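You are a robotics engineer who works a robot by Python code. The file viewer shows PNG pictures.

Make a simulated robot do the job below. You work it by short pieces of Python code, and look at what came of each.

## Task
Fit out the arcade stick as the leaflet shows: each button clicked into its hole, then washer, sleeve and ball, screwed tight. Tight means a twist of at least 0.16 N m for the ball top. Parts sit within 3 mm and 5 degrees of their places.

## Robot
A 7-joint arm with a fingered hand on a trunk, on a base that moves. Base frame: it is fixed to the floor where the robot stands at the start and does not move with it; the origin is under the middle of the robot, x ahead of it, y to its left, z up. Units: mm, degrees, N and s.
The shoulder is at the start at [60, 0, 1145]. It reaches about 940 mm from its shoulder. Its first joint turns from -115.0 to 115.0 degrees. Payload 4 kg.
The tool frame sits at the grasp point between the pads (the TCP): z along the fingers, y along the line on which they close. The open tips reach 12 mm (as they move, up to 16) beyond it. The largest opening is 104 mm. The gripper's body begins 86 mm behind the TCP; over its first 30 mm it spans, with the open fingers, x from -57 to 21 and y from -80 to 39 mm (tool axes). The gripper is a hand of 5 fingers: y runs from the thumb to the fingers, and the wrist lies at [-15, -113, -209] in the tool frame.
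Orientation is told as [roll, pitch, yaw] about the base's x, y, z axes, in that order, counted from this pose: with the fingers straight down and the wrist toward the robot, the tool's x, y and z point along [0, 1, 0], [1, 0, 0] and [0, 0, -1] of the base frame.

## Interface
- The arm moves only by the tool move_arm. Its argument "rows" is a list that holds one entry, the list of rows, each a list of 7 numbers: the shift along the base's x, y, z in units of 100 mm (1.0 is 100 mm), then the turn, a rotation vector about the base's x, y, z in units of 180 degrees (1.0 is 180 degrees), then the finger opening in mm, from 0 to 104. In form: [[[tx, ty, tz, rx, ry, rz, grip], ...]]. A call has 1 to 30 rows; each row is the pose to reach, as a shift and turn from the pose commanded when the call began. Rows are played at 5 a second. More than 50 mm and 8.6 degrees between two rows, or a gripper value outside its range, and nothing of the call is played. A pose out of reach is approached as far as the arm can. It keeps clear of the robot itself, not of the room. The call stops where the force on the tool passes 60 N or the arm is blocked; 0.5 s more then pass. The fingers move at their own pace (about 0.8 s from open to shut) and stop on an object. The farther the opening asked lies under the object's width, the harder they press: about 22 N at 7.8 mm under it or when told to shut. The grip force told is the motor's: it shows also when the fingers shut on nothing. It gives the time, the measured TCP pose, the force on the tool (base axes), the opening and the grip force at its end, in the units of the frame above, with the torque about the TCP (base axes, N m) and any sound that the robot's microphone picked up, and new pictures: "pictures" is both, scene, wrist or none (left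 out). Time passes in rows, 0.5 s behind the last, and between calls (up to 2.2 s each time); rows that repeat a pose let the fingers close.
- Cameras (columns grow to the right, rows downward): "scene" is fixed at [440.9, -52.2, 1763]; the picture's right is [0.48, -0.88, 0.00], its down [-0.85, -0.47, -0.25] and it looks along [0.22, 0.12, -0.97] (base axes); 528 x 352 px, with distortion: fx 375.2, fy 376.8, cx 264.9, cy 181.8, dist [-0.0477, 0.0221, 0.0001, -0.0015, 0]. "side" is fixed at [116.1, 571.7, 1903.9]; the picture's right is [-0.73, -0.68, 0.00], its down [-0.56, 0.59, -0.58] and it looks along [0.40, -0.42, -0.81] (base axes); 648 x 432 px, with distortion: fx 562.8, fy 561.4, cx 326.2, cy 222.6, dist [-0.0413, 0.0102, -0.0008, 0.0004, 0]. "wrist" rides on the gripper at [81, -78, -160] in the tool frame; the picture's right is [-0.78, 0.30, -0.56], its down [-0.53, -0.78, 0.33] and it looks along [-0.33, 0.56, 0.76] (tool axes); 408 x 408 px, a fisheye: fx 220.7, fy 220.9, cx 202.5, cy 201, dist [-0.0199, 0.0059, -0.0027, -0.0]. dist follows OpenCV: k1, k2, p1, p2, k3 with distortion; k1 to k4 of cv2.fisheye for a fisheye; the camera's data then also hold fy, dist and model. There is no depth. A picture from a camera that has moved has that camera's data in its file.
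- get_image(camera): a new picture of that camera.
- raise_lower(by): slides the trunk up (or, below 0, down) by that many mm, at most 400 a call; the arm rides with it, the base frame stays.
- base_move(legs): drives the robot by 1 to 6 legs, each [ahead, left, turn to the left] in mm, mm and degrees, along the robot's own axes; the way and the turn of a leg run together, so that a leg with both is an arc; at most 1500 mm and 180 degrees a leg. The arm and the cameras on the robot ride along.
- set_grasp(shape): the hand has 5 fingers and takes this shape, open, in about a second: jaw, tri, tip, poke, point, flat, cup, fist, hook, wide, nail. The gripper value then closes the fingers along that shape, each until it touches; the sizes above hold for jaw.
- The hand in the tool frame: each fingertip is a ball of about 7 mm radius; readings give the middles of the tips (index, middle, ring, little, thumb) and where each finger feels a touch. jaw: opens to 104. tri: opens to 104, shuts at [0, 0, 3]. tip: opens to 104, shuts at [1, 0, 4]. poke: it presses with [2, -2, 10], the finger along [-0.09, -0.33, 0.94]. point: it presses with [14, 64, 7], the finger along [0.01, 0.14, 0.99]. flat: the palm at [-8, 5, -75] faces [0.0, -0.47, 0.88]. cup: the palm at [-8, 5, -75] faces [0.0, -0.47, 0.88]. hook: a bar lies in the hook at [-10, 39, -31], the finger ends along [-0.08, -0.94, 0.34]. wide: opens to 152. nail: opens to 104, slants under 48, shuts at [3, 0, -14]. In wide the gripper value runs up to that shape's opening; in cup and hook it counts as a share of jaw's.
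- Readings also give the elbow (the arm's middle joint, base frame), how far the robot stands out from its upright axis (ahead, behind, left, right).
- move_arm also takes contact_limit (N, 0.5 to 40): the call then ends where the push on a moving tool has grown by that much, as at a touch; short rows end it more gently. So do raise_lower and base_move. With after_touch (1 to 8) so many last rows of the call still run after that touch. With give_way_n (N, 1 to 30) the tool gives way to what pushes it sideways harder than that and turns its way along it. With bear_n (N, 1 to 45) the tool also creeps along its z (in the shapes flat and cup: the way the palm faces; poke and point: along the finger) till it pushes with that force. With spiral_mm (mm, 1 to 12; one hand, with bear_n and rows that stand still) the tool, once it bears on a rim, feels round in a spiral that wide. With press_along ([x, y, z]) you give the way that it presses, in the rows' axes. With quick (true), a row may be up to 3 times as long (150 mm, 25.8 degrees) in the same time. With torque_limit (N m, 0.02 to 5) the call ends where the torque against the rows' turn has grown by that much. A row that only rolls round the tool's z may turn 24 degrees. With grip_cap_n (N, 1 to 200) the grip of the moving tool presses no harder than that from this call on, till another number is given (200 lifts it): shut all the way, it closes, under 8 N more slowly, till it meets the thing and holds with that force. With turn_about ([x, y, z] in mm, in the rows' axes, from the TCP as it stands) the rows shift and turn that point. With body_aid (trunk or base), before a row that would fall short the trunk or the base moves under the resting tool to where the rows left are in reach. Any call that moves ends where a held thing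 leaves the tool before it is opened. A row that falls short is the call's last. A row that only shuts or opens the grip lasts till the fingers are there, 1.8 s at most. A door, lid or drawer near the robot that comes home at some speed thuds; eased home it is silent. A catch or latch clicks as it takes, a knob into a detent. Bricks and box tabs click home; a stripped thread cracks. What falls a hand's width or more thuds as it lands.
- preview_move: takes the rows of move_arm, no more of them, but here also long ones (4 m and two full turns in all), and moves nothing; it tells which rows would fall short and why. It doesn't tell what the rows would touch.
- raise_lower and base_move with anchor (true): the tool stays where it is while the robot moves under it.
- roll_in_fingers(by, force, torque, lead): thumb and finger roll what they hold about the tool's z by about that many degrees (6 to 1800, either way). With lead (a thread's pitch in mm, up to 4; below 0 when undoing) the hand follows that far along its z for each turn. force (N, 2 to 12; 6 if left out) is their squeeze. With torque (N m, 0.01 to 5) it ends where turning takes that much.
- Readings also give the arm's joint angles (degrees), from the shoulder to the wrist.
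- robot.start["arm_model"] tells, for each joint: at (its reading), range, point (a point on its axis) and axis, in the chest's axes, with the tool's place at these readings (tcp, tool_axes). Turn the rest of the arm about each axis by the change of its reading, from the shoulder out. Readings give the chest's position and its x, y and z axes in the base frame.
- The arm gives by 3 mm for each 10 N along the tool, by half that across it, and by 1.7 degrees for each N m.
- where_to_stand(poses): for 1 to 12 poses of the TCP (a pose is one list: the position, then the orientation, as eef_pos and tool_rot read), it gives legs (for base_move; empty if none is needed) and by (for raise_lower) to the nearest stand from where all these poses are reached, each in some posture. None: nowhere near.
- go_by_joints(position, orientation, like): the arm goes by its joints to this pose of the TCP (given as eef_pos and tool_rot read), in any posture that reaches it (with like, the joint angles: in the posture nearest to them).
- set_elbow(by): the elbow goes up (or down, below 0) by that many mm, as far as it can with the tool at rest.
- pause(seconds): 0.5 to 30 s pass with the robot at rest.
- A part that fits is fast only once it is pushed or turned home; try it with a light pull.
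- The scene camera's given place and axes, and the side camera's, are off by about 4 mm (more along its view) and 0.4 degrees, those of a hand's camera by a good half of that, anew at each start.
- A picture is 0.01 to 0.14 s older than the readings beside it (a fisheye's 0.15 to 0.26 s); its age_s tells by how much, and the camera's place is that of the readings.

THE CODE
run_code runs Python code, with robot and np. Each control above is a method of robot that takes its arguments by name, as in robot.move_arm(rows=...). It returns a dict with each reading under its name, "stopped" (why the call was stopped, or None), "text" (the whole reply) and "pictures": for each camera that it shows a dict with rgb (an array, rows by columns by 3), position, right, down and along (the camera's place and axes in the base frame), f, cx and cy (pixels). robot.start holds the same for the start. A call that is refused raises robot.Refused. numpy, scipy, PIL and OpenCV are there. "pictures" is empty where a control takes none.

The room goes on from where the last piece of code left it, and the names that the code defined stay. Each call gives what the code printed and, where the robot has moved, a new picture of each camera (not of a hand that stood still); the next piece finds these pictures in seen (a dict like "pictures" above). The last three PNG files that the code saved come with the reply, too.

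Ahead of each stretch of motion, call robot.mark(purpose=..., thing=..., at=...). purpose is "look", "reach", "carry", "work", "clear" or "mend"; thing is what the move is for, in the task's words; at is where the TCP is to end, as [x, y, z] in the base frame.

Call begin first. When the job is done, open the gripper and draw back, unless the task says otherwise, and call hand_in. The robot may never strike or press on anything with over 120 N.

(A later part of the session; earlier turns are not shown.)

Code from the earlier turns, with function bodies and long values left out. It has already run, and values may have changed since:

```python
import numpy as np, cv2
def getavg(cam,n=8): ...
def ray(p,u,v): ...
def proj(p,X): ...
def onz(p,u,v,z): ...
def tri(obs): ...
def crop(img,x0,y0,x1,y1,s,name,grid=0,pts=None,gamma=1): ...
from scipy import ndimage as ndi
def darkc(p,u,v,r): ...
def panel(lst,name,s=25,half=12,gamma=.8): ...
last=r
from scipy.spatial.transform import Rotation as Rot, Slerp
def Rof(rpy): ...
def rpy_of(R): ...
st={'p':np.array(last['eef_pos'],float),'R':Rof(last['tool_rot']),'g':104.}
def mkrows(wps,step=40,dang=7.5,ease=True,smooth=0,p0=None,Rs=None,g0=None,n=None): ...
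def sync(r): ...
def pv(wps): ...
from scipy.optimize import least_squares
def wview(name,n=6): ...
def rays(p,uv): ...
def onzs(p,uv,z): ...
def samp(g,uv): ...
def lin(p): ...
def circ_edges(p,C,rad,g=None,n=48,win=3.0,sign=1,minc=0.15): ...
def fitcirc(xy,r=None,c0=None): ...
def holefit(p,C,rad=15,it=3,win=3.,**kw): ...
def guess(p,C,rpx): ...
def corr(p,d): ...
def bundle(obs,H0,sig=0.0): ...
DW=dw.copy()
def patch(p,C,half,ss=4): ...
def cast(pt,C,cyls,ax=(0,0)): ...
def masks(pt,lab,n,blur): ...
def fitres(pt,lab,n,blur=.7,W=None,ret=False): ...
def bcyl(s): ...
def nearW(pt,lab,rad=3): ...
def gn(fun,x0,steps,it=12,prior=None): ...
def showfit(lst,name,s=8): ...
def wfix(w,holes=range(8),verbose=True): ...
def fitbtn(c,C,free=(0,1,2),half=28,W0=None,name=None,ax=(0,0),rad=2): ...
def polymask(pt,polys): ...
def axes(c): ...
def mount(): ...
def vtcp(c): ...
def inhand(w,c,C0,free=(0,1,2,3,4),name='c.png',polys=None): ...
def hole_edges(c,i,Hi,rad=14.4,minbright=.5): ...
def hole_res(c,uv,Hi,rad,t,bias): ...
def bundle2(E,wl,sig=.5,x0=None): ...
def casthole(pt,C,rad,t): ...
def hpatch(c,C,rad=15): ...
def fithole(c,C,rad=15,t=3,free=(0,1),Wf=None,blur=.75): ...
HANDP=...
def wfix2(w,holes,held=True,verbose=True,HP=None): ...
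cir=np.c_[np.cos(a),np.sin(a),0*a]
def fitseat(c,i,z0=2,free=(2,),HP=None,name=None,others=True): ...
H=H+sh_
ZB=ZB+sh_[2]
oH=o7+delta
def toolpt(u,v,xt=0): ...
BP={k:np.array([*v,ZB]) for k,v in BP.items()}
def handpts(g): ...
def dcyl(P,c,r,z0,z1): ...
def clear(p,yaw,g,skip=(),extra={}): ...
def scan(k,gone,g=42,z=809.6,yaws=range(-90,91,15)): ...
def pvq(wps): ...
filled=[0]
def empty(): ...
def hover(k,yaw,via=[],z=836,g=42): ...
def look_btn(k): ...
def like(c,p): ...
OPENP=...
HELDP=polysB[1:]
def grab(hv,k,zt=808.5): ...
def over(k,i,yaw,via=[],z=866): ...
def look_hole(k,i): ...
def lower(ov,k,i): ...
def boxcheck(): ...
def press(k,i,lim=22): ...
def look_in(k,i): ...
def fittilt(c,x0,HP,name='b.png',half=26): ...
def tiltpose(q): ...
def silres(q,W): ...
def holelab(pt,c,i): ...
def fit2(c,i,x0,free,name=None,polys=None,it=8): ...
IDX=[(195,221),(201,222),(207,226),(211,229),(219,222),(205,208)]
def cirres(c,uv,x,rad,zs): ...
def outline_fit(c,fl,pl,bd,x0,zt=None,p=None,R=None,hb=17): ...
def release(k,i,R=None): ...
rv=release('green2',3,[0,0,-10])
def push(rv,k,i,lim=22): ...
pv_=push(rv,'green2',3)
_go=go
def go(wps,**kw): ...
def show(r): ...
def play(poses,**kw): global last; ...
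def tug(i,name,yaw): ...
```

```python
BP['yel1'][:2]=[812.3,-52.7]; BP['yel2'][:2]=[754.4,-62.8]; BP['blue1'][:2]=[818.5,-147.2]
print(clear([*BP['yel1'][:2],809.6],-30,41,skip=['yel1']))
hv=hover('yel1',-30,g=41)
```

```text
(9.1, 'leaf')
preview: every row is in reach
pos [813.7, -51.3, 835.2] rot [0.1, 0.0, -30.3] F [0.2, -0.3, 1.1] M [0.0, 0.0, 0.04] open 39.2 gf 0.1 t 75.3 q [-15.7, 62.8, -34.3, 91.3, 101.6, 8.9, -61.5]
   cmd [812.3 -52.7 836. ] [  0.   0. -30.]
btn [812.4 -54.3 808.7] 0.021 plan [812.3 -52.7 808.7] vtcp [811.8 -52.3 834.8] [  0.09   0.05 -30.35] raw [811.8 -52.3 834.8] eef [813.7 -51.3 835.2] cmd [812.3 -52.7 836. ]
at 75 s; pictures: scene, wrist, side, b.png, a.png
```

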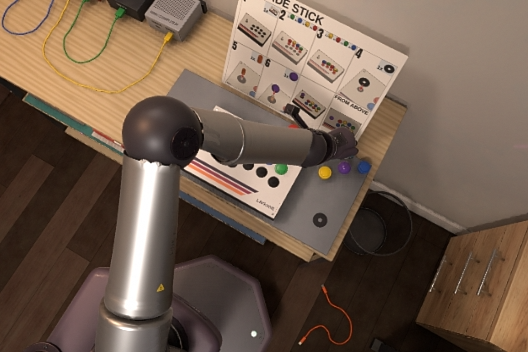

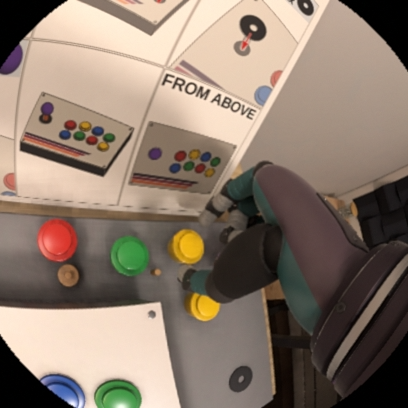

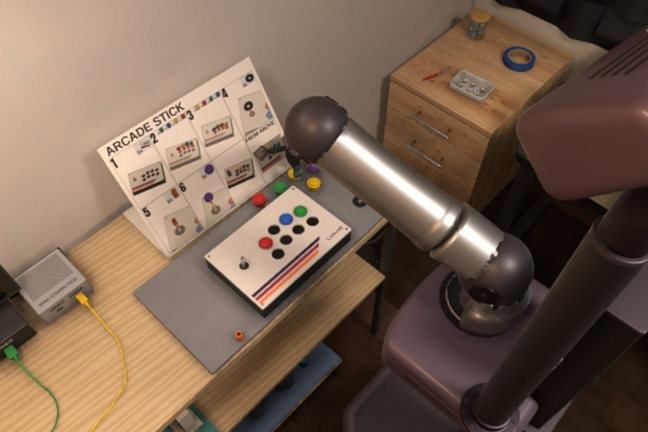

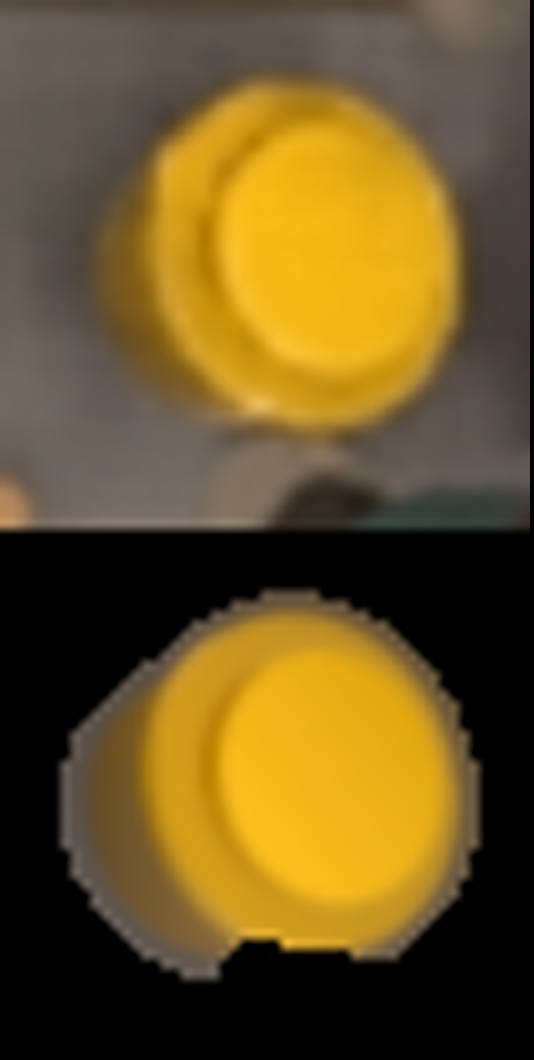

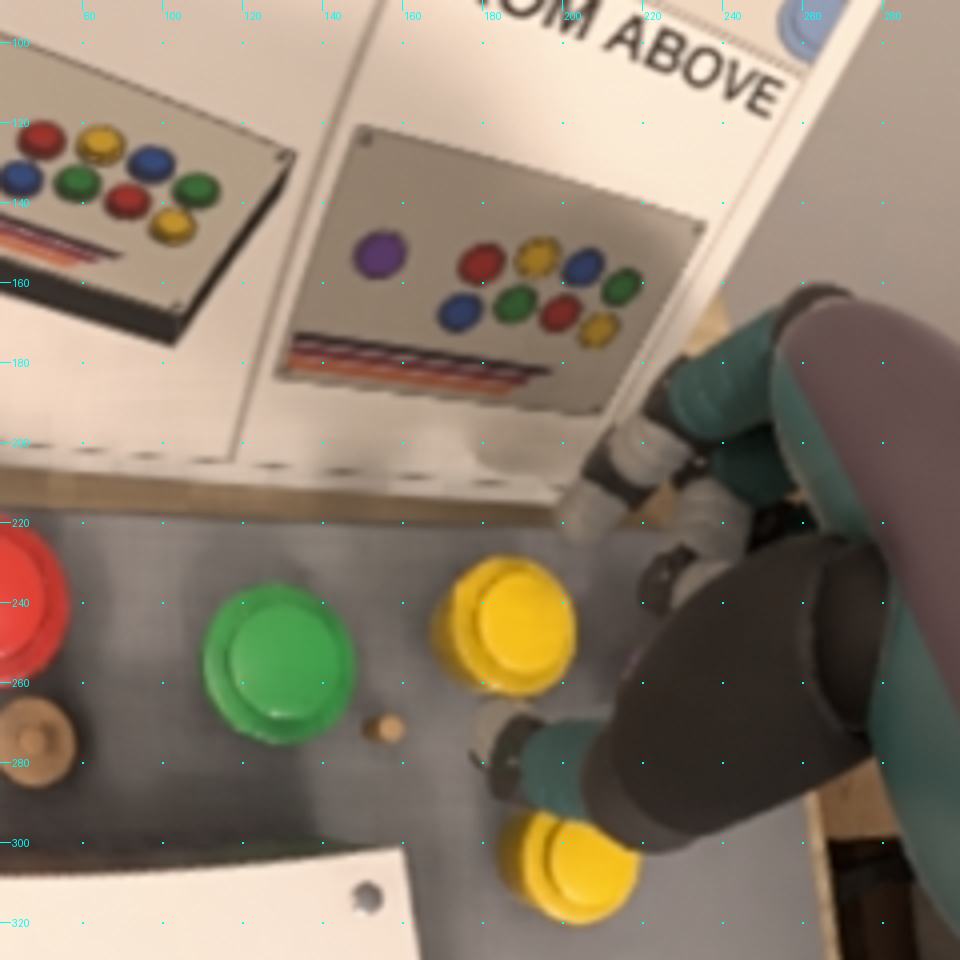

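```python
def visfrac(c,C,rad,HP):
    a=np.arange(24)*np.pi/12; rim=proj(c,C+rad*np.c_[np.cos(a),np.sin(a),0*a])
    if np.hypot(*(rim-[203,201]).T).max()>232 or rim.min()<3 or rim.max()>404: return 0
    return np.mean([cv2.pointPolygonTest(np.array(HP,np.float32),(float(u),float(v)),False)<0 for u,v in rim])
def boxhid(c,C):
    o=c['position']; X=C+[0,0,-6]; t=(840.6-o[2])/(X[2]-o[2]); Q=o+(X-o)*t
    return 556<Q[0]<787 and -26<Q[1]<296
SEAT={}
def wfix3(w,HP=None,skip=(),verbose=True,holes=None):
    c=corr(w,DW); ob=[]; HP=HP or HANDP; log=[]
    for i in (empty() if holes is None else holes):
        vis=visfrac(c,H[i],15,HP)
        if vis<.45 or i in skip: continue
        x,e=fithole(c,H[i],15.05,4.2,Wf=lambda pt:polymask(pt,[HP]))
        if e<.06: ob.append((H[i],proj(c,x[:3]),.15/vis**2)); log.append((i,(x[:2]-H[i,:2]).round(1).tolist()))
    for i in filled:
        C=H[i]+[0,0,1.2]; vis=visfrac(c,C,17,HP)
        if vis<.9 or i in skip: continue
        d,e=fitseat(c,i,z0=1.2,free=(0,1),HP=HP)
        ob.append((C,proj(c,H[i]+d),.5)); log.append(('s%d'%i,d[:2].round(1).tolist()))
    for k,C in BP.items():
        vis=visfrac(c,C,17,HP)
        if vis<.7 or k in skip or boxhid(c,C): continue
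        x,e=fitbtn(c,C,free=(0,1),W0=lambda pt:polymask(pt,[HP]),half=28)
        if e<.04 and np.linalg.norm(x[:2]-C[:2])<5: ob.append((C,proj(c,x[:3]),.6))
        log.append((k,(x[:2]-C[:2]).round(1).tolist(),round(e,3)))
    if not ob: return c
    fun=lambda d:np.r_[np.concatenate([(proj(corr(w,DW+d),X)-uv)/s for X,uv,s in ob]),d/np.array([.8,.8,.8,.1,.1,.1])]
    f=least_squares(fun,np.zeros(6),loss='soft_l1')
    if verbose: print('fix',log,f.x.round(2))
    return corr(w,DW+f.x)
def look_btn(k,pic=True):
    w=wview(k); c=wfix3(w,OPENP,skip=(k,)); p,R=vtcp(c)
    x,e=fitbtn(c,BP[k],free=(0,1),name='b.png' if pic else None,W0=lambda pt:polymask(pt,[OPENP]),half=26)
    print('btn',x[:3].round(1),round(e,3),'plan',BP[k].round(1),'vtcp',p.round(1),rpy_of(R).round(2),'raw',vtcp(corr(w,DW))[0].round(1),'eef',w['tcp'],'cmd',st['p'].round(1))
    return w,c,p,x[:3]
def grab(hv,k,zt=810.2):
    w,c,p,x=hv; d=np.r_[x[:2]-p[:2],zt-p[2]]; t=st['p']+d; BP[k]=x.copy()
    go([([t[0],t[1],t[2]+16],None,None),(t,None,None)],step=14,smooth=.4,quiet=True)
    w,c,p,x=look_btn(k,False); z=(2*p[2]+w['tcp'][2]-1)/3; d=np.r_[x[:2]-p[:2],zt-z]; print('left over',d.round(1))
    if np.linalg.norm(d)>5: print('NOT CLOSING'); return
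    R=st['R']; dl=R.T@d; dl[1]=0; dl[np.abs(dl)<1]=0; d=R@dl
    ps=([(st['p']+d,R,st['g'])] if np.linalg.norm(d)>0 else [])+[(st['p']+d,R,20)]
    show(play(ps,grip_cap_n=12))
    w=wview(k+'g'); c=wfix3(w,skip=(k,),verbose=False); p,R=vtcp(c); zt_=p[2]-ZB
    print('closed: vtcp',p.round(1),'underside z_tool if not lifted',round(zt_,1))
    x,o=inhand(w,c,p+R@oH,free=(0,1),name=None)
    crop(w['rgb'],165,210,230,275,9,'b.png',10,gamma=.9)
    return o
hv=look_btn('yel1',False)
o=grab(hv,'yel1')
```

```text
fix [('red1', [0.7, -0.8], 0.041), ('green1', [0.6, -1.6], 0.018)] [-1.01  0.36 -0.35 -0.02 -0.04  0.  ]
btn [812.  -53.  808.7] 0.022 plan [812.3 -52.7 808.7] vtcp [811.4 -51.2 834.3] [  0.11   0.08 -30.35] raw [811.8 -52.3 834.8] eef [813.7 -51.3 835.2] cmd [812.3 -52.7 836. ]
fix [('red1', [0.8, -0.3], 0.049), ('green1', [0.9, -0.8], 0.021)] [-0.45  0.6  -0.27 -0.02 -0.02 -0.  ]
btn [811.7 -52.1 808.7] 0.018 plan [812.  -53.  808.7] vtcp [811.5 -54.1 810.1] [ -0.03   0.13 -30.29] raw [812.2 -54.6 810.4] eef [812.  -55.4 810.2] cmd [812.9 -54.5 811.9]
left over [0.2 2.  0.4]
pos [814.3, -52.6, 811.4] rot [0.1, -0.1, -30.3] F [0.4, 0.4, -0.3] M [0.01, 0.0, 0.0] open 27.7 gf 12.7 t 77.7 q [-17.7, 67.8, -37.6, 89.9, 110.5, 11.7, -66.2]
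   > touch: [[-0.5, 12.3, 1.0], -, -, -, [0.1, -16.7, 1.1]]
closed: vtcp [812.7 -51.6 811.4] underside z_tool if not lifted 2.7
btn [810.61 -50.94 812.42   0.     0.  ] 0.0255 in tool [-0.48 -2.16 -1.01] vtcp [812.7 -51.6 811.4] [  0.09   0.03 -30.21]
at 78 s; pictures: scene, wrist, side, b.png
```

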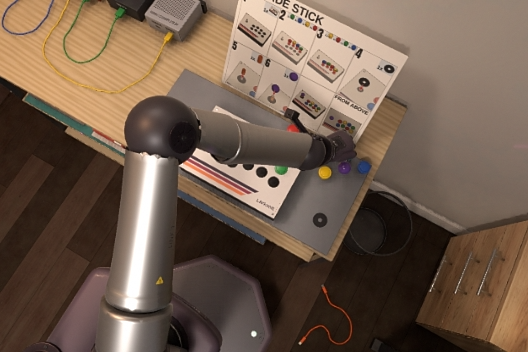

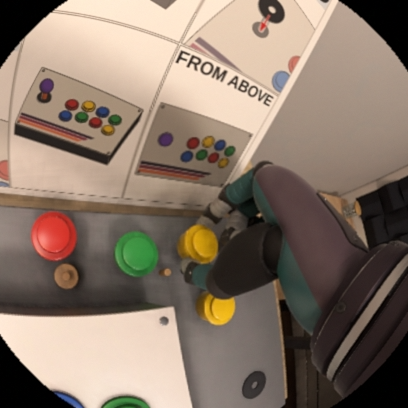

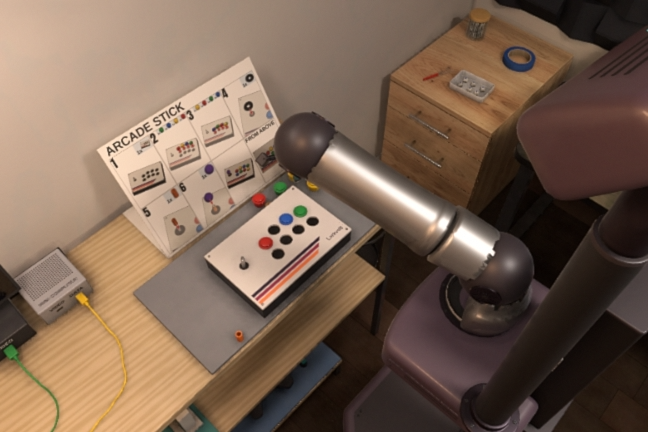

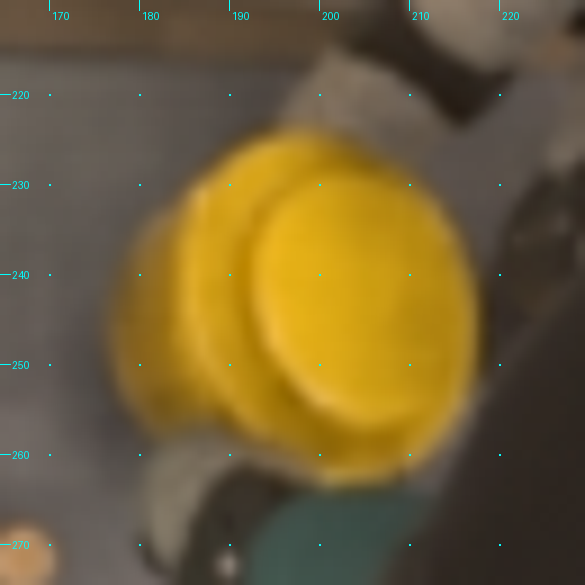

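```python
def over(k,i,yaw,via=[],z=861):
    robot.mark(purpose='carry',thing=k[:-1].replace('yel','yellow')+' button',at=[float(v) for v in (*H[i,:2].round(),853)])
    p=st['p']; t=H[i]+[0,.5,0]; BP.pop(k,None)
    wps=[([p[0],p[1],886],None,None)]+via+[([t[0],t[1],886],[0,0,yaw],None),([t[0],t[1],z],None,None)]
    if not pvq(wps): return
    go(wps,smooth=.6,step=36)
    return look_hole(k,i)
def bodyedge(w,c,i,p,R,zb):
    """left edge of the body's foot against the dark hole -> foot centre, at the given foot height"""
    g=ndi.spline_filter(w['rgbf'].max(2)/255.,3); out=[]
    ctr=proj(c,p+R@[0,0,p[2]-zb]); hc=proj(c,H[i])
    rim=proj(c,H[i]+15.05*np.c_[np.cos(np.arange(360)*np.pi/180),np.sin(np.arange(360)*np.pi/180),np.zeros(360)])
    gaps=[]
    for a_ in np.radians(np.arange(135,236,12.5)):
        n=np.array([np.cos(a_),np.sin(a_)]); k_=np.argmax(((rim-hc)/np.linalg.norm(rim-hc,axis=1)[:,None])@n); u0=rim[k_]
        ts=np.arange(-3,7,.1); v=samp(g,u0-ts[:,None]*n); km=np.argmin(v[:70]); dv=ndi.gaussian_filter1d(np.gradient(v),2)
        k1=np.argmin(dv[:km+1]); k2=km+np.argmax(dv[km:km+35]); gaps.append((round(float(ts[k1]),1),round(float(ts[k2]),1),round(float(v[km]),2))); out.append(u0-ts[k2]*n)
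    return np.array(out),gaps
def look_hole(k,i,zt=-.6):
    w=wview(k+'o'); c=wfix3(w,skip=(i,k)); p,R=vtcp(c)
    x,e=fit2(c,i,[*(p+R@[0,-.5,zt]),0,0],(0,1),polys=HELDP+[IDX]); x=x[:3]
    uv,gaps=bodyedge(w,c,i,p,R,x[2]-15.9)
    cc,_,e2=fitcirc(onzs(c,uv,x[2]-15.9)[:,:2],r=14.4,c0=x)
    print('vtcp',p.round(1),rpy_of(R).round(1),'cmd',st['p'].round(1),'in tool',(R.T@(x-p)).round(1),'err',(H[i]-x).round(2),'foot err',(H[i,:2]-cc).round(2),round(e2,2)); print(gaps)
    crop(w['rgb'],160,210,230,275,11,'a.png',10,gamma=.9,pts=np.vstack([proj(c,H[i]+15.05*cir[::2]),uv]))
    return w,c,p,x
ov=over('yel1',1,-10)
```

```text
preview: every row is in reach
pos [707.7, 118.7, 860.4] rot [0.0, -0.1, -10.1] F [0.3, 0.1, 0.2] M [0.04, -0.01, 0.0] open 24.3 gf 12.0 t 80.2 q [-50.8, 59.9, -49.9, 115.6, 132.7, 24.0, -87.8]
   > touch: [[0.6, 13.5, 1.8], -, -, -, [-0.3, -17.1, 2.1]]
   cmd [706.  118.6 861. ] [  0.   0. -10.]
fix [(4, [0.9, -0.4]), (5, [1.0, -0.6]), (6, [1.0, -0.8]), (7, [1.0, -0.6]), ('s0', [0.7, -0.1])] [-0.46  0.62 -0.34 -0.04 -0.02  0.01]
vtcp [706.9 118.7 859.8] [  0.1  -0.1 -10.2] cmd [706.  118.6 861. ] in tool [ 0.4 -2.4 -0.6] err [  1.49  -1.33 -19.81] foot err [ 1.22 -0.77] 0.07
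[(-3.0, 0.6, 0.53), (-1.3, 1.3, 0.54), (0.1, 1.8, 0.51), (-0.6, 1.8, 0.5), (-0.5, 1.6, 0.46), (-0.7, 1.6, 0.5), (-0.3, 1.7, 0.53), (-0.1, 1.5, 0.52), (-0.6, 1.4, 0.57)]
at 80 s; pictures: scene, wrist, side, a.png
```

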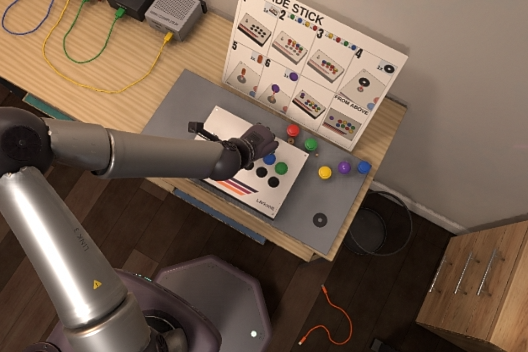

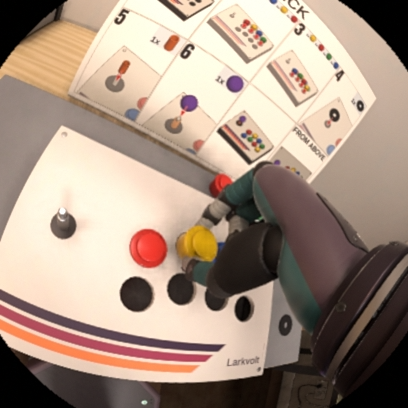

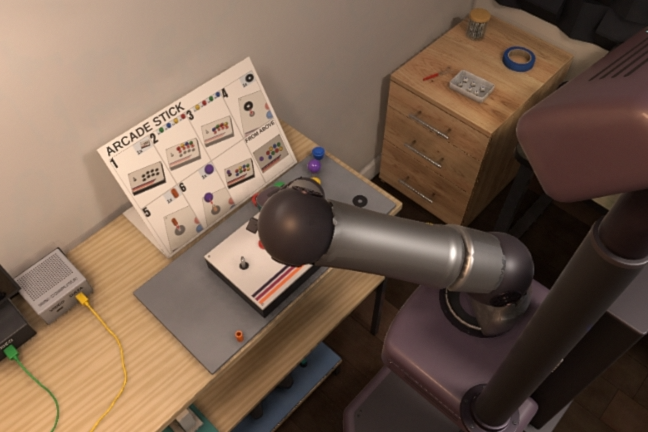

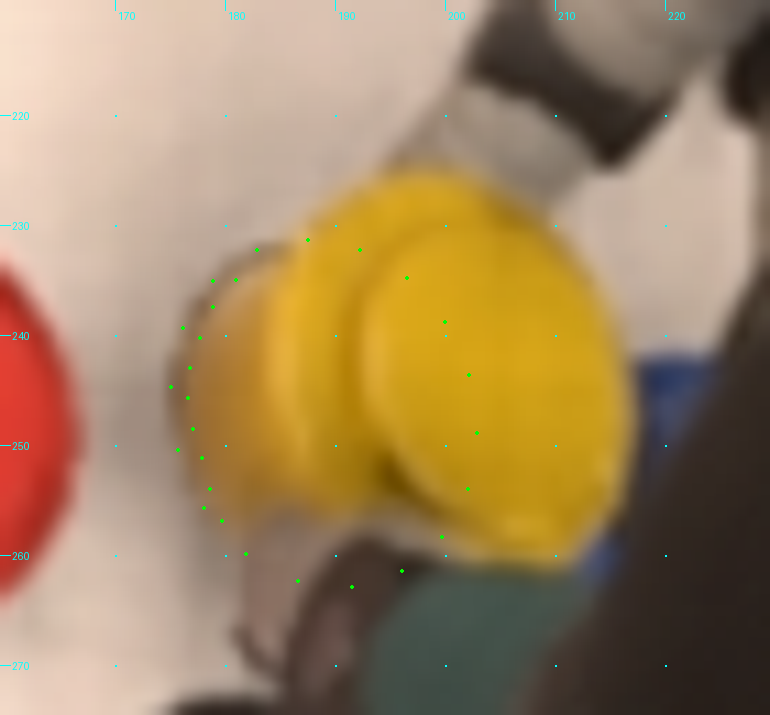

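```python
def lower(ov,k,i,d=None):
    w,c,p,x=ov; d=H[i]-x if d is None else d; t=st['p']+[d[0],d[1],0]; dz=st['p'][2]-p[2]
    r=go([([t[0],t[1],min(858.8,p[2])+dz],None,None),([t[0],t[1],847+dz],None,None)],step=3,smooth=0,ease=False,contact_limit=4)
    w=wview(k+'i'); c=wfix3(w,skip=(i,k),verbose=False); p,R=vtcp(c)
    x,e=fit2(c,i,[*(p+R@[0,-.5,-.6]),0,0],(0,1),polys=HELDP+[IDX]); x=x[:3]
    print('vtcp',p.round(1),'in tool',(R.T@(x-p)).round(1),'err',(H[i]-x).round(2))
    crop(w['rgb'],160,210,230,275,9,'a.png',10,gamma=.9,pts=proj(c,H[i]+15.05*cir[::2]))
    return w,c,p,x
iv=lower(ov,'yel1',1,d=[1.3,-1.0])
```

```text
pos [709.0, 118.1, 853.4] rot [0.0, -0.1, -10.1] F [0.4, -0.3, 1.0] M [0.0, -0.02, -0.01] open 24.8 gf 12.2 t 81.7 q [-50.8, 61.3, -50.0, 115.2, 133.7, 24.7, -87.8]
   > touch: [[1.4, 13.4, 2.5], -, -, -, [0.1, -16.1, 2.3]]
   > stopped in row 5: the force on the tool changed by as much as was asked; the commanded pose now lies on the row's line, as far along as the tool got
   cmd [709.  118.1 853.4] [ -0.   -0.1 -10.1]
vtcp [708.4 118.4 852.4] in tool [ 0.  -1.8 -0.6] err [ -0.65  -0.63 -12.38]
at 82 s; pictures: scene, wrist, side, a.png
```

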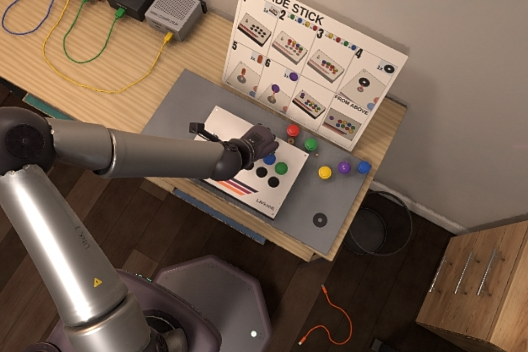

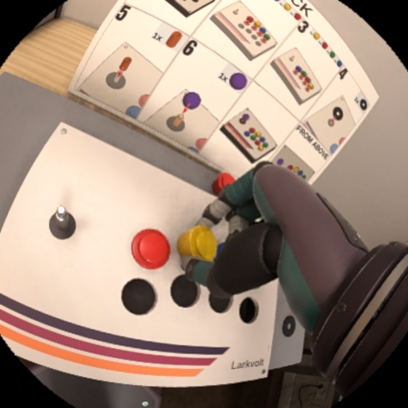

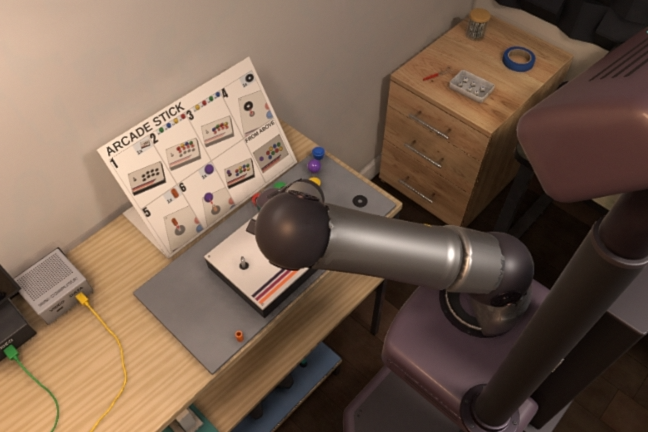

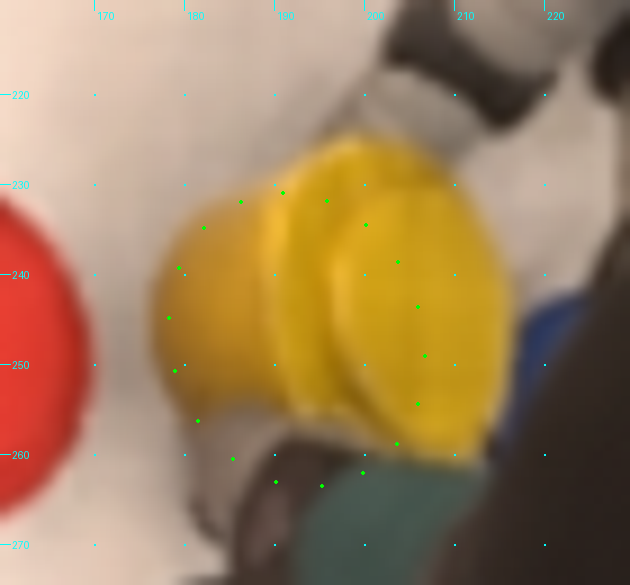

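```python
w,c,p,x=iv; R=vtcp(c)[1]
def pivot_pose(p,R,q):
    """q: flange centre in the tool frame, pivot angle about tool y, tilt about tool x"""
    Rb=Rot.from_rotvec(np.radians(q[3])*R[:,1]).as_matrix()@Rot.from_rotvec(np.radians(q[4])*R[:,0]).as_matrix()
    up=Rb@(-R[:,2]); rv=np.cross([0,0,1],up); n=np.linalg.norm(rv); rv=rv/max(n,1e-9)*np.degrees(np.arcsin(min(n,1)))
    return np.r_[p+R@q[:3],rv[:2]]
def overlay(w,c,x,name,s=12,i=None):
    Rm=Rot.from_rotvec(np.radians([*x[3:],0])).as_matrix()
    P=[proj(c,x[:3]+(r_*cir+[0,0,z_])@Rm.T) for r_,z_ in ((16.55,1.5),(12.1,6.5),(14.4,-16))]
    crop(w['rgb'],165,215,225,270,s,name,10,pts=np.vstack(P))
best=[]
for t in (10,20,28):
    xx,e=fit2(c,1,pivot_pose(p,R,[0,-1.8,-.5,t,0]),(0,1,3,4),polys=HELDP+[IDX,[(216,240),(230,240),(230,265),(211,262),(216,252)]]); print(t,xx.round(1),round(e,4),(R.T@(xx[:3]-p)).round(1)); best.append((e,xx))
xx=min(best,key=lambda q:q[0])[1]; overlay(w,c,xx,'a.png'); crop(w['rgb'],165,215,225,270,12,'b.png',10); crop(ov[0]['rgb'],165,215,225,270,12,'c.png',10)
```

```text
10 [706.1 117.1 852.9  10.4   2. ] 0.041 [-1.7 -2.  -0.5]
20 [706.1 117.1 852.9  10.8   1.8] 0.0413 [-1.7 -2.  -0.5]
28 [705.9 116.6 852.9  17.4   1. ] 0.0431 [-2.2 -2.2 -0.5]
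at 82 s; pictures: a.png, b.png, c.png
```

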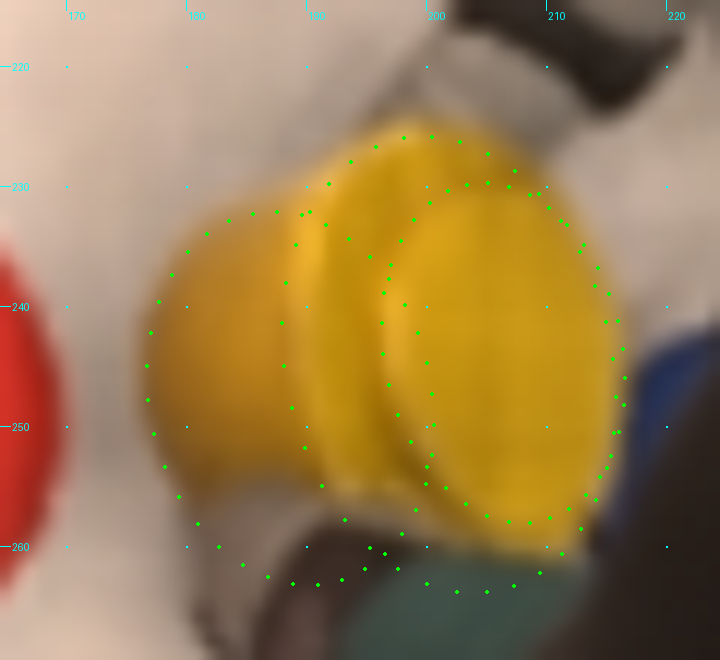

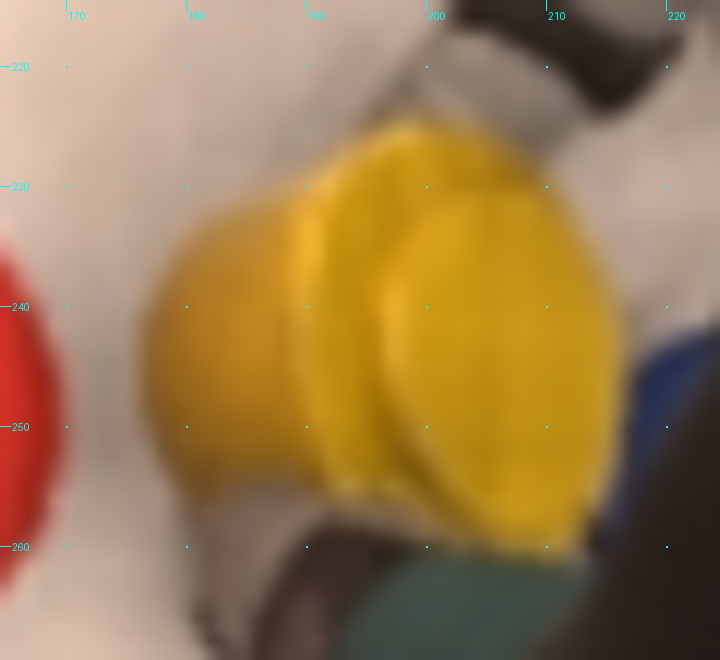

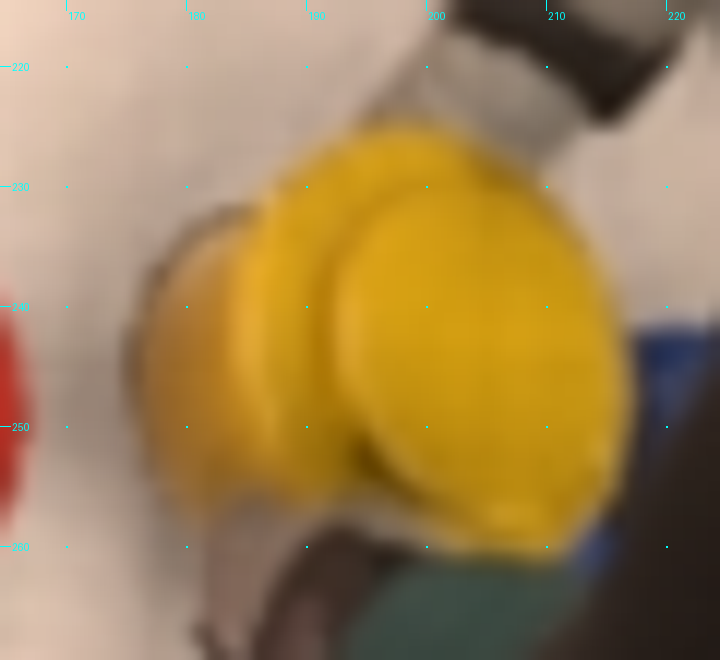

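```python
robot.mark(purpose='mend',thing='yellow button',at=[708,119,857])
xx,e=fit2(c,1,[706,116.9,852.9,14,1.5],(0,1),polys=HELDP+[IDX,[(216,240),(230,240),(230,265),(211,262),(216,252)]]); print(xx.round(1))
Rm=Rot.from_rotvec(np.radians([*xx[3:],0])).as_matrix()
bt=R.T@(xx[:3]+Rm@[0,0,-15.9]-p); ft=R.T@(xx[:3]-p); print(bt,ft,(p+R@bt-H[1]).round(1))
Rn=Rm.T@st['R']; off=st['p']-p; tgt=H[1]+[0,0,2.2]-Rn@bt
r=go([(st['p']+[0,0,3],None,None),(tgt+off,Rn,None)],step=4,dang=5,smooth=.4)
def look_foot(k,i,bt,ft):
    w=wview(k+'f'); c=wfix3(w,skip=(i,k),verbose=False); p,R=vtcp(c); F=p+R@bt
    uv,gaps=bodyedge(w,c,i,p,R,F[2]); cc,_,e2=fitcirc(onzs(c,uv,F[2])[:,:2],r=14.4,c0=F)
    print('vtcp',p.round(1),rpy_of(R).round(1),'foot-hole (model)',(F-H[i]).round(2),'(edge)',(cc-H[i,:2]).round(2),round(e2,2)); print(gaps)
    crop(w['rgb'],160,215,225,272,12,'a.png',10,gamma=.9,pts=np.vstack([proj(c,H[i]+15.05*cir[::2]),proj(c,[*H[i,:2],F[2]]+14.4*cir)]))
    crop(w['rgb'],160,215,225,272,12,'b.png',10,gamma=.9)
    return w,c,p,F
fv=look_foot('yel1',1,bt,ft)
```

```text
[705.9 116.8 852.9  14.    1.5]
[ 1.67400618 -3.34799044 14.91505209] [-2.05023828 -2.22449549 -0.50174921] [-0.6  2.5 -3.1]
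pos [707.9, 118.2, 860.5] rot [-13.5, -4.1, -9.6] F [-0.2, -0.7, -0.3] M [-0.02, 0.02, -0.01] open 24.7 gf 12.0 t 83.3 q [-60.9, 65.5, -53.4, 113.8, 135.2, 11.6, -87.4]
   > touch: [[1.0, 13.1, 2.4], -, -, -, [-0.4, -15.8, 1.9]]
   cmd [709.2 119.3 858.9] [-13.5  -4.   -9.6]
vtcp [707.2 120.3 859.2] [-13.4  -4.2  -9.6] foot-hole (model) [-1.3   0.79  3.48] (edge) [-0.62  1.01] 0.12
[(0.3, 2.3, 0.34), (0.3, 2.1, 0.32), (0.3, 2.3, 0.32), (-0.1, 2.1, 0.33), (0.0, 2.0, 0.28), (-0.1, 2.2, 0.35), (0.2, 2.5, 0.32), (0.0, 2.1, 0.32), (0.0, 1.9, 0.4)]
at 83 s; pictures: scene, wrist, side, a.png, b.png
```

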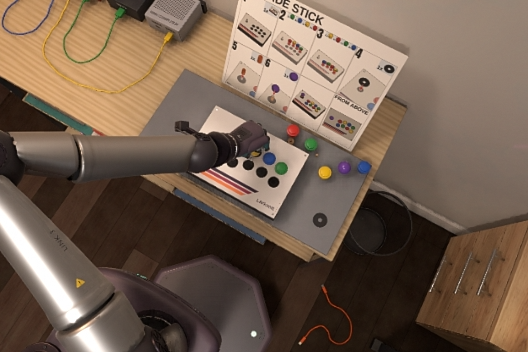

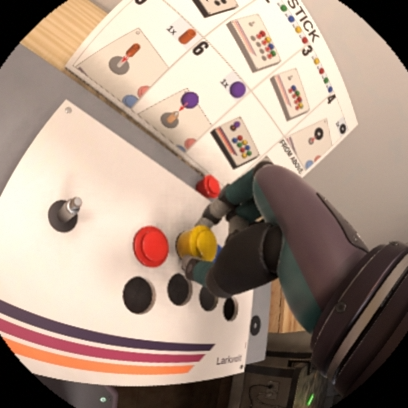

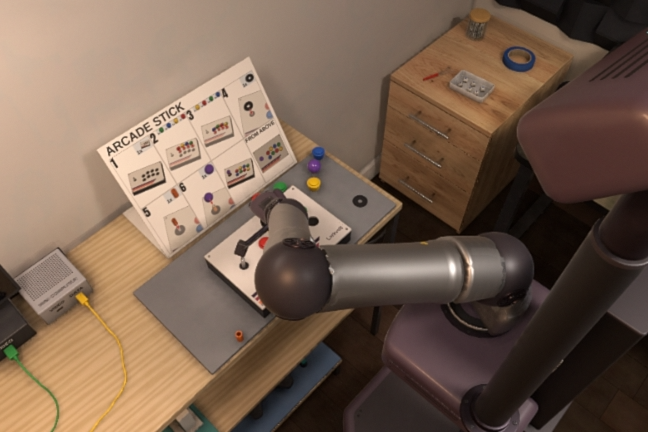

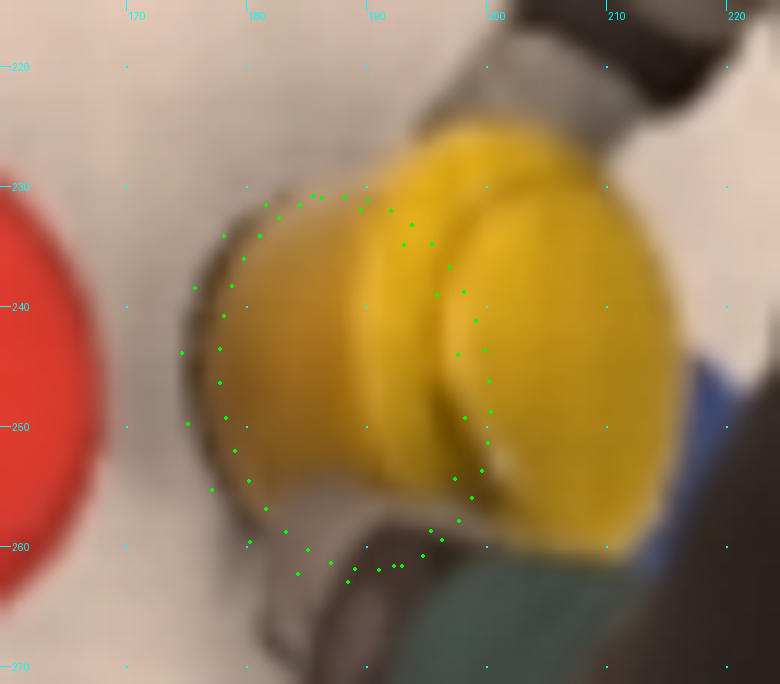

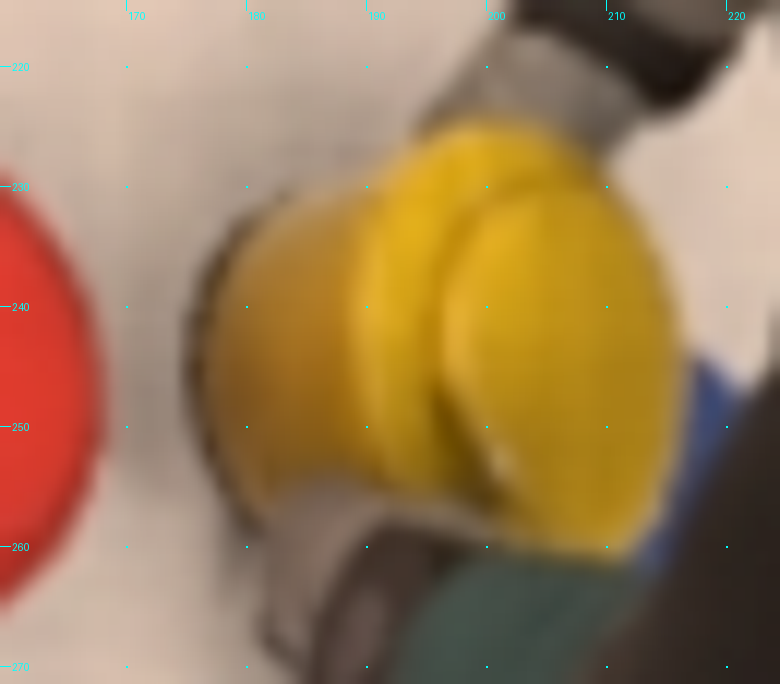

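```python
r=go([(st['p']+[.8,-1.4,-2.3],None,None)],n=2,ease=False)
fv=look_foot('yel1',1,bt,ft)
```

```text
pos [707.7, 118.0, 856.7] rot [-13.6, -4.1, -9.6] F [0.0, -0.1, 0.7] M [0.02, -0.02, 0.0] open 25.1 gf 12.3 t 84.0 q [-60.8, 66.2, -53.5, 113.6, 135.4, 12.0, -87.3]
   > touch: [[0.9, 13.3, 2.9], -, -, -, [2.1, -16.0, 1.9]]
   cmd [710.  117.9 856.6] [-13.5  -4.   -9.6]
vtcp [707.  119.1 856.3] [-13.7  -4.   -9.6] foot-hole (model) [-1.55 -0.5   0.61] (edge) [ 3.98 -1.84] 0.58
[(-3.0, 5.0, 0.37), (-0.6, 4.5, 0.39), (-0.4, 1.4, 0.38), (-0.5, 4.5, 0.4), (-0.9, 4.6, 0.41), (-0.1, 4.6, 0.44), (-0.4, 1.7, 0.47), (-0.1, 1.9, 0.5), (-0.4, 1.8, 0.53)]
at 84 s; pictures: scene, wrist, side, a.png, b.png
```

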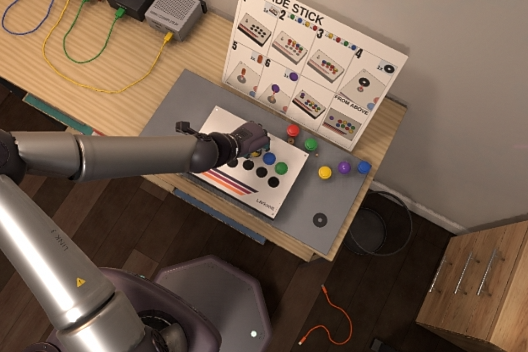

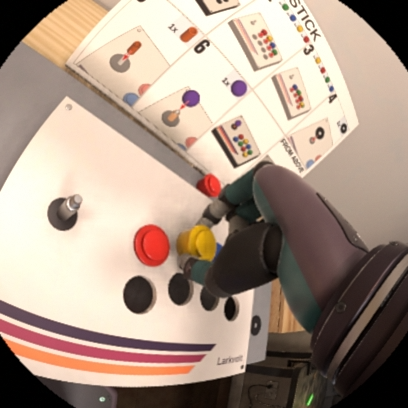

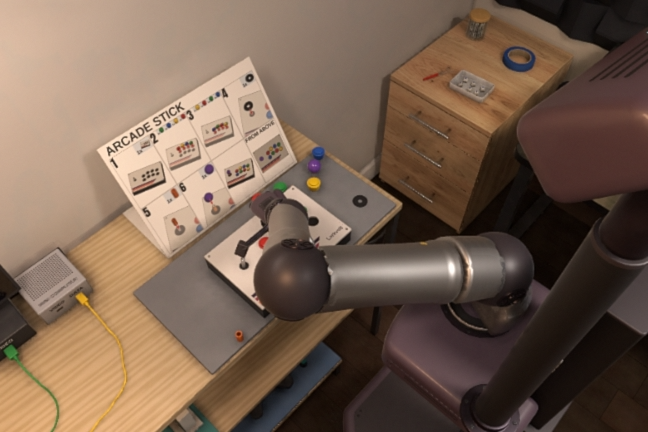

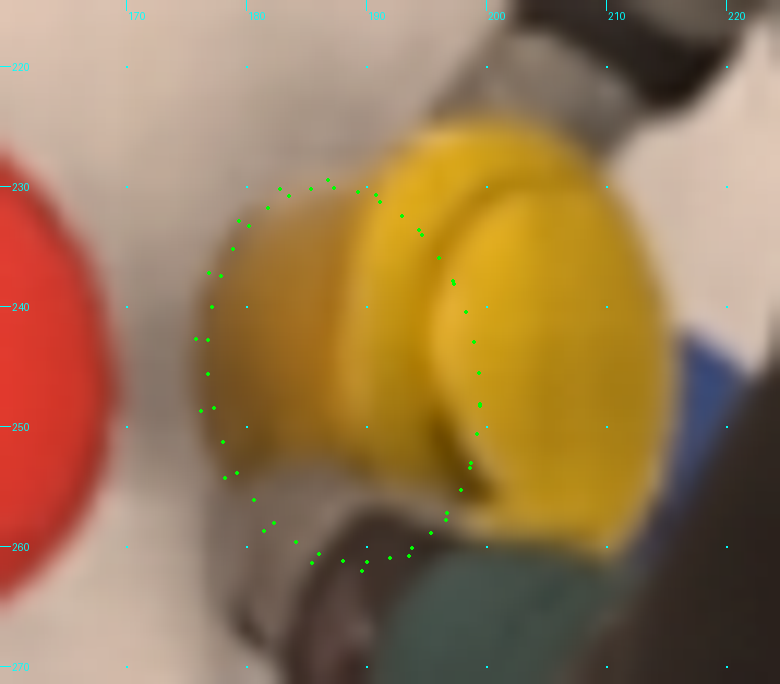

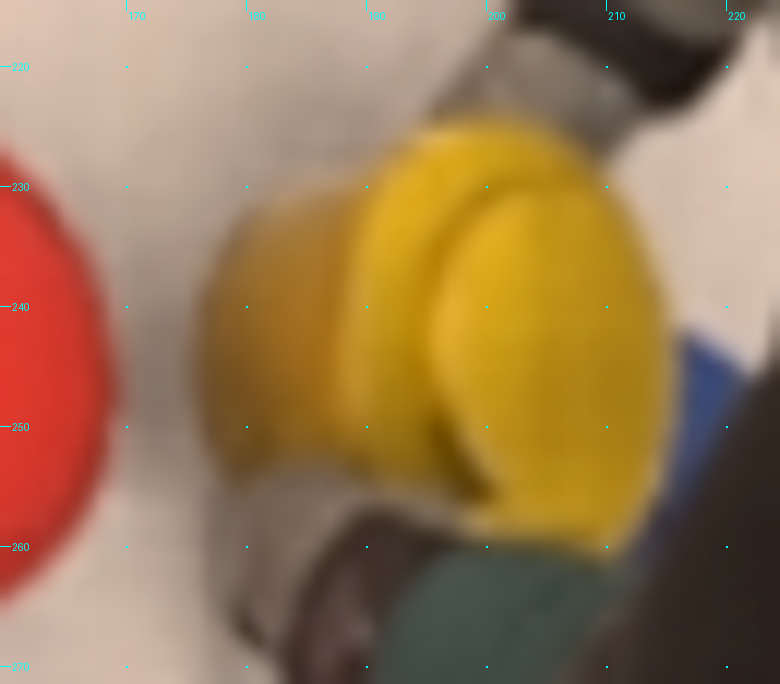

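```python
r=go([(st['p']+[1.0,-1.1,0],None,None)],n=1,ease=False); print(r['fingertips'])
fv=look_foot('yel1',1,bt,ft)
```

```text
pos [709.0, 117.6, 856.2] rot [-13.5, -4.1, -9.5] F [-0.3, 0.9, 0.9] M [0.05, 0.0, 0.01] open 25.1 gf 12.3 t 84.6 q [-60.5, 66.2, -53.5, 113.5, 135.2, 12.1, -87.3]
   > touch: [[1.2, 13.0, 2.1], -, -, -, [1.6, -17.0, 1.5]]
   cmd [711.  116.8 856.6] [-13.5  -4.   -9.6]
[[0.9, 16.9, 3.0], [-8.9, -3.9, -59.1], [-25.4, -4.5, -65.5], [-37.1, -6.7, -71.6], [2.2, -18.0, 1.7]]
vtcp [708.3 118.1 856.3] [-13.5  -4.1  -9.6] foot-hole (model) [-0.23 -1.45  0.58] (edge) [ 0.72 -1.35] 0.17
[(0.1, 2.2, 0.35), (0.2, 2.2, 0.37), (0.6, 2.4, 0.37), (0.0, 2.7, 0.39), (0.0, 2.6, 0.4), (-0.2, 2.1, 0.4), (0.1, 2.4, 0.42), (-0.1, 1.9, 0.39), (-0.1, 2.0, 0.47)]
at 85 s; pictures: scene, wrist, side, a.png, b.png
```

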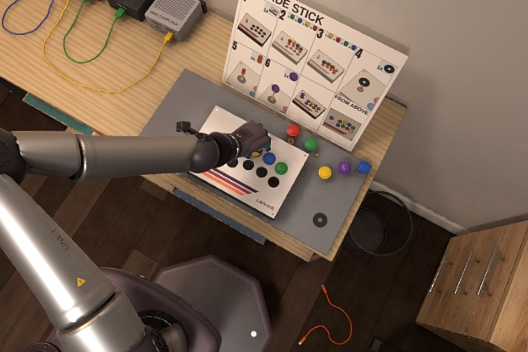

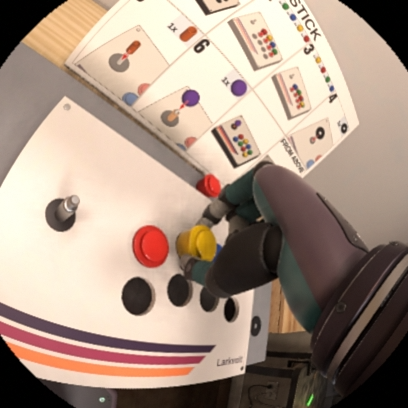

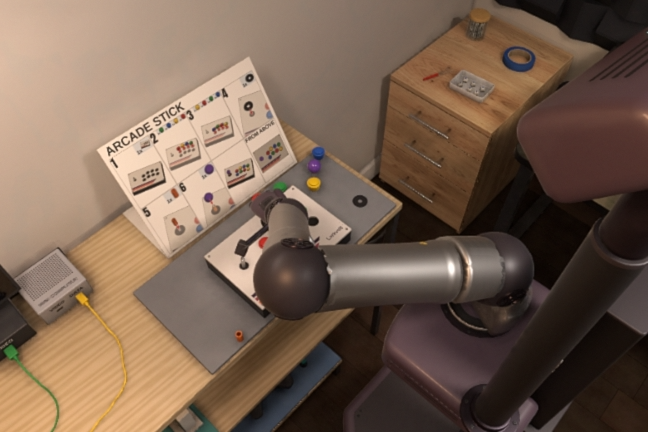

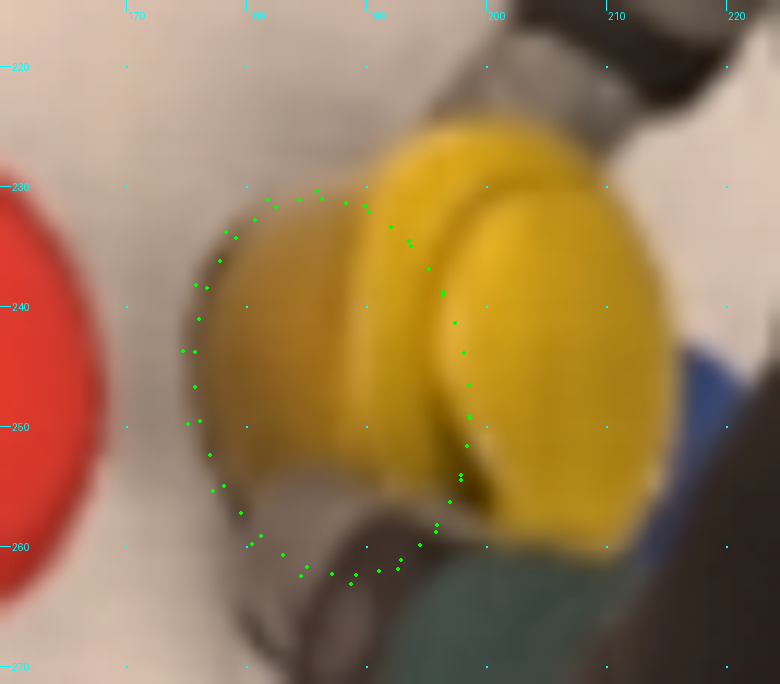

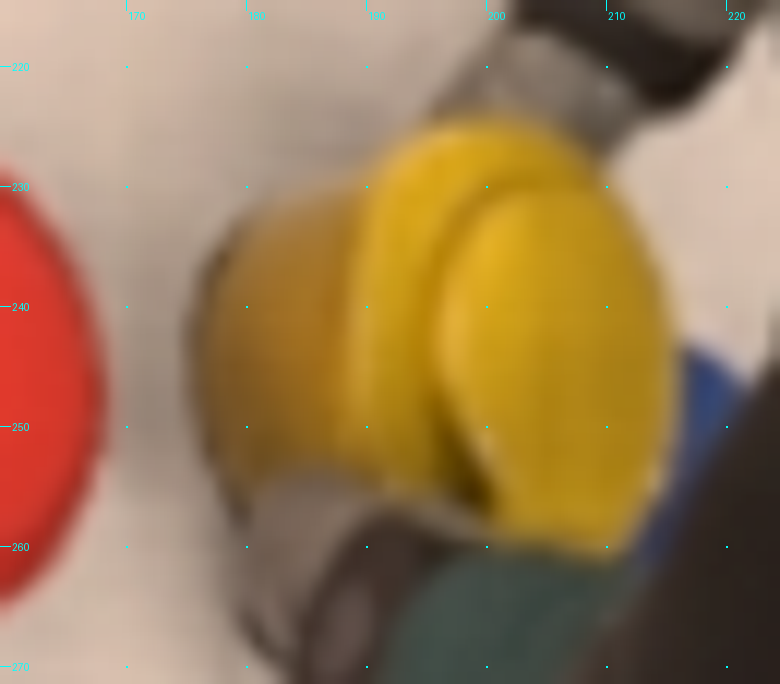

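```python
r=go([(st['p']+[-.3,0,-8],None,None)],n=4,ease=False,contact_limit=4); print(r['fingertips'])
fv=look_foot('yel1',1,bt,ft)
```

```text
pos [709.1, 116.2, 854.7] rot [-13.5, -4.0, -9.6] F [0.0, 0.3, -0.3] M [0.04, 0.0, 0.0] open 25.5 gf 12.1 t 85.8 q [-60.6, 66.6, -53.6, 113.5, 135.2, 12.4, -87.0]
   > touch: [[1.1, 13.4, 3.1], -, -, -, [0.6, -16.1, 2.0]]
   > stopped in row 4: the force on the tool changed by as much as was asked; the commanded pose now lies on the row's line, as far along as the tool got
   cmd [709.1 116.2 854.7] [-13.5  -4.   -9.6]
[[0.9, 16.9, 3.0], [-8.9, -3.9, -59.1], [-25.4, -4.5, -65.5], [-37.1, -6.7, -71.6], [0.8, -17.8, 1.9]]
vtcp [708.7 117.1 854.5] [-13.6  -4.   -9.6] foot-hole (model) [ 0.06 -2.53 -1.18] (edge) [ 1.56 -3.04] 0.19
[(0.0, 2.3, 0.38), (0.4, 2.6, 0.37), (0.4, 2.6, 0.34), (0.5, 3.0, 0.37), (-0.3, 2.7, 0.38), (0.5, 2.9, 0.4), (0.1, 2.2, 0.34), (0.3, 2.3, 0.36), (0.2, 2.3, 0.39)]
at 86 s; pictures: scene, wrist, side, a.png, b.png
```

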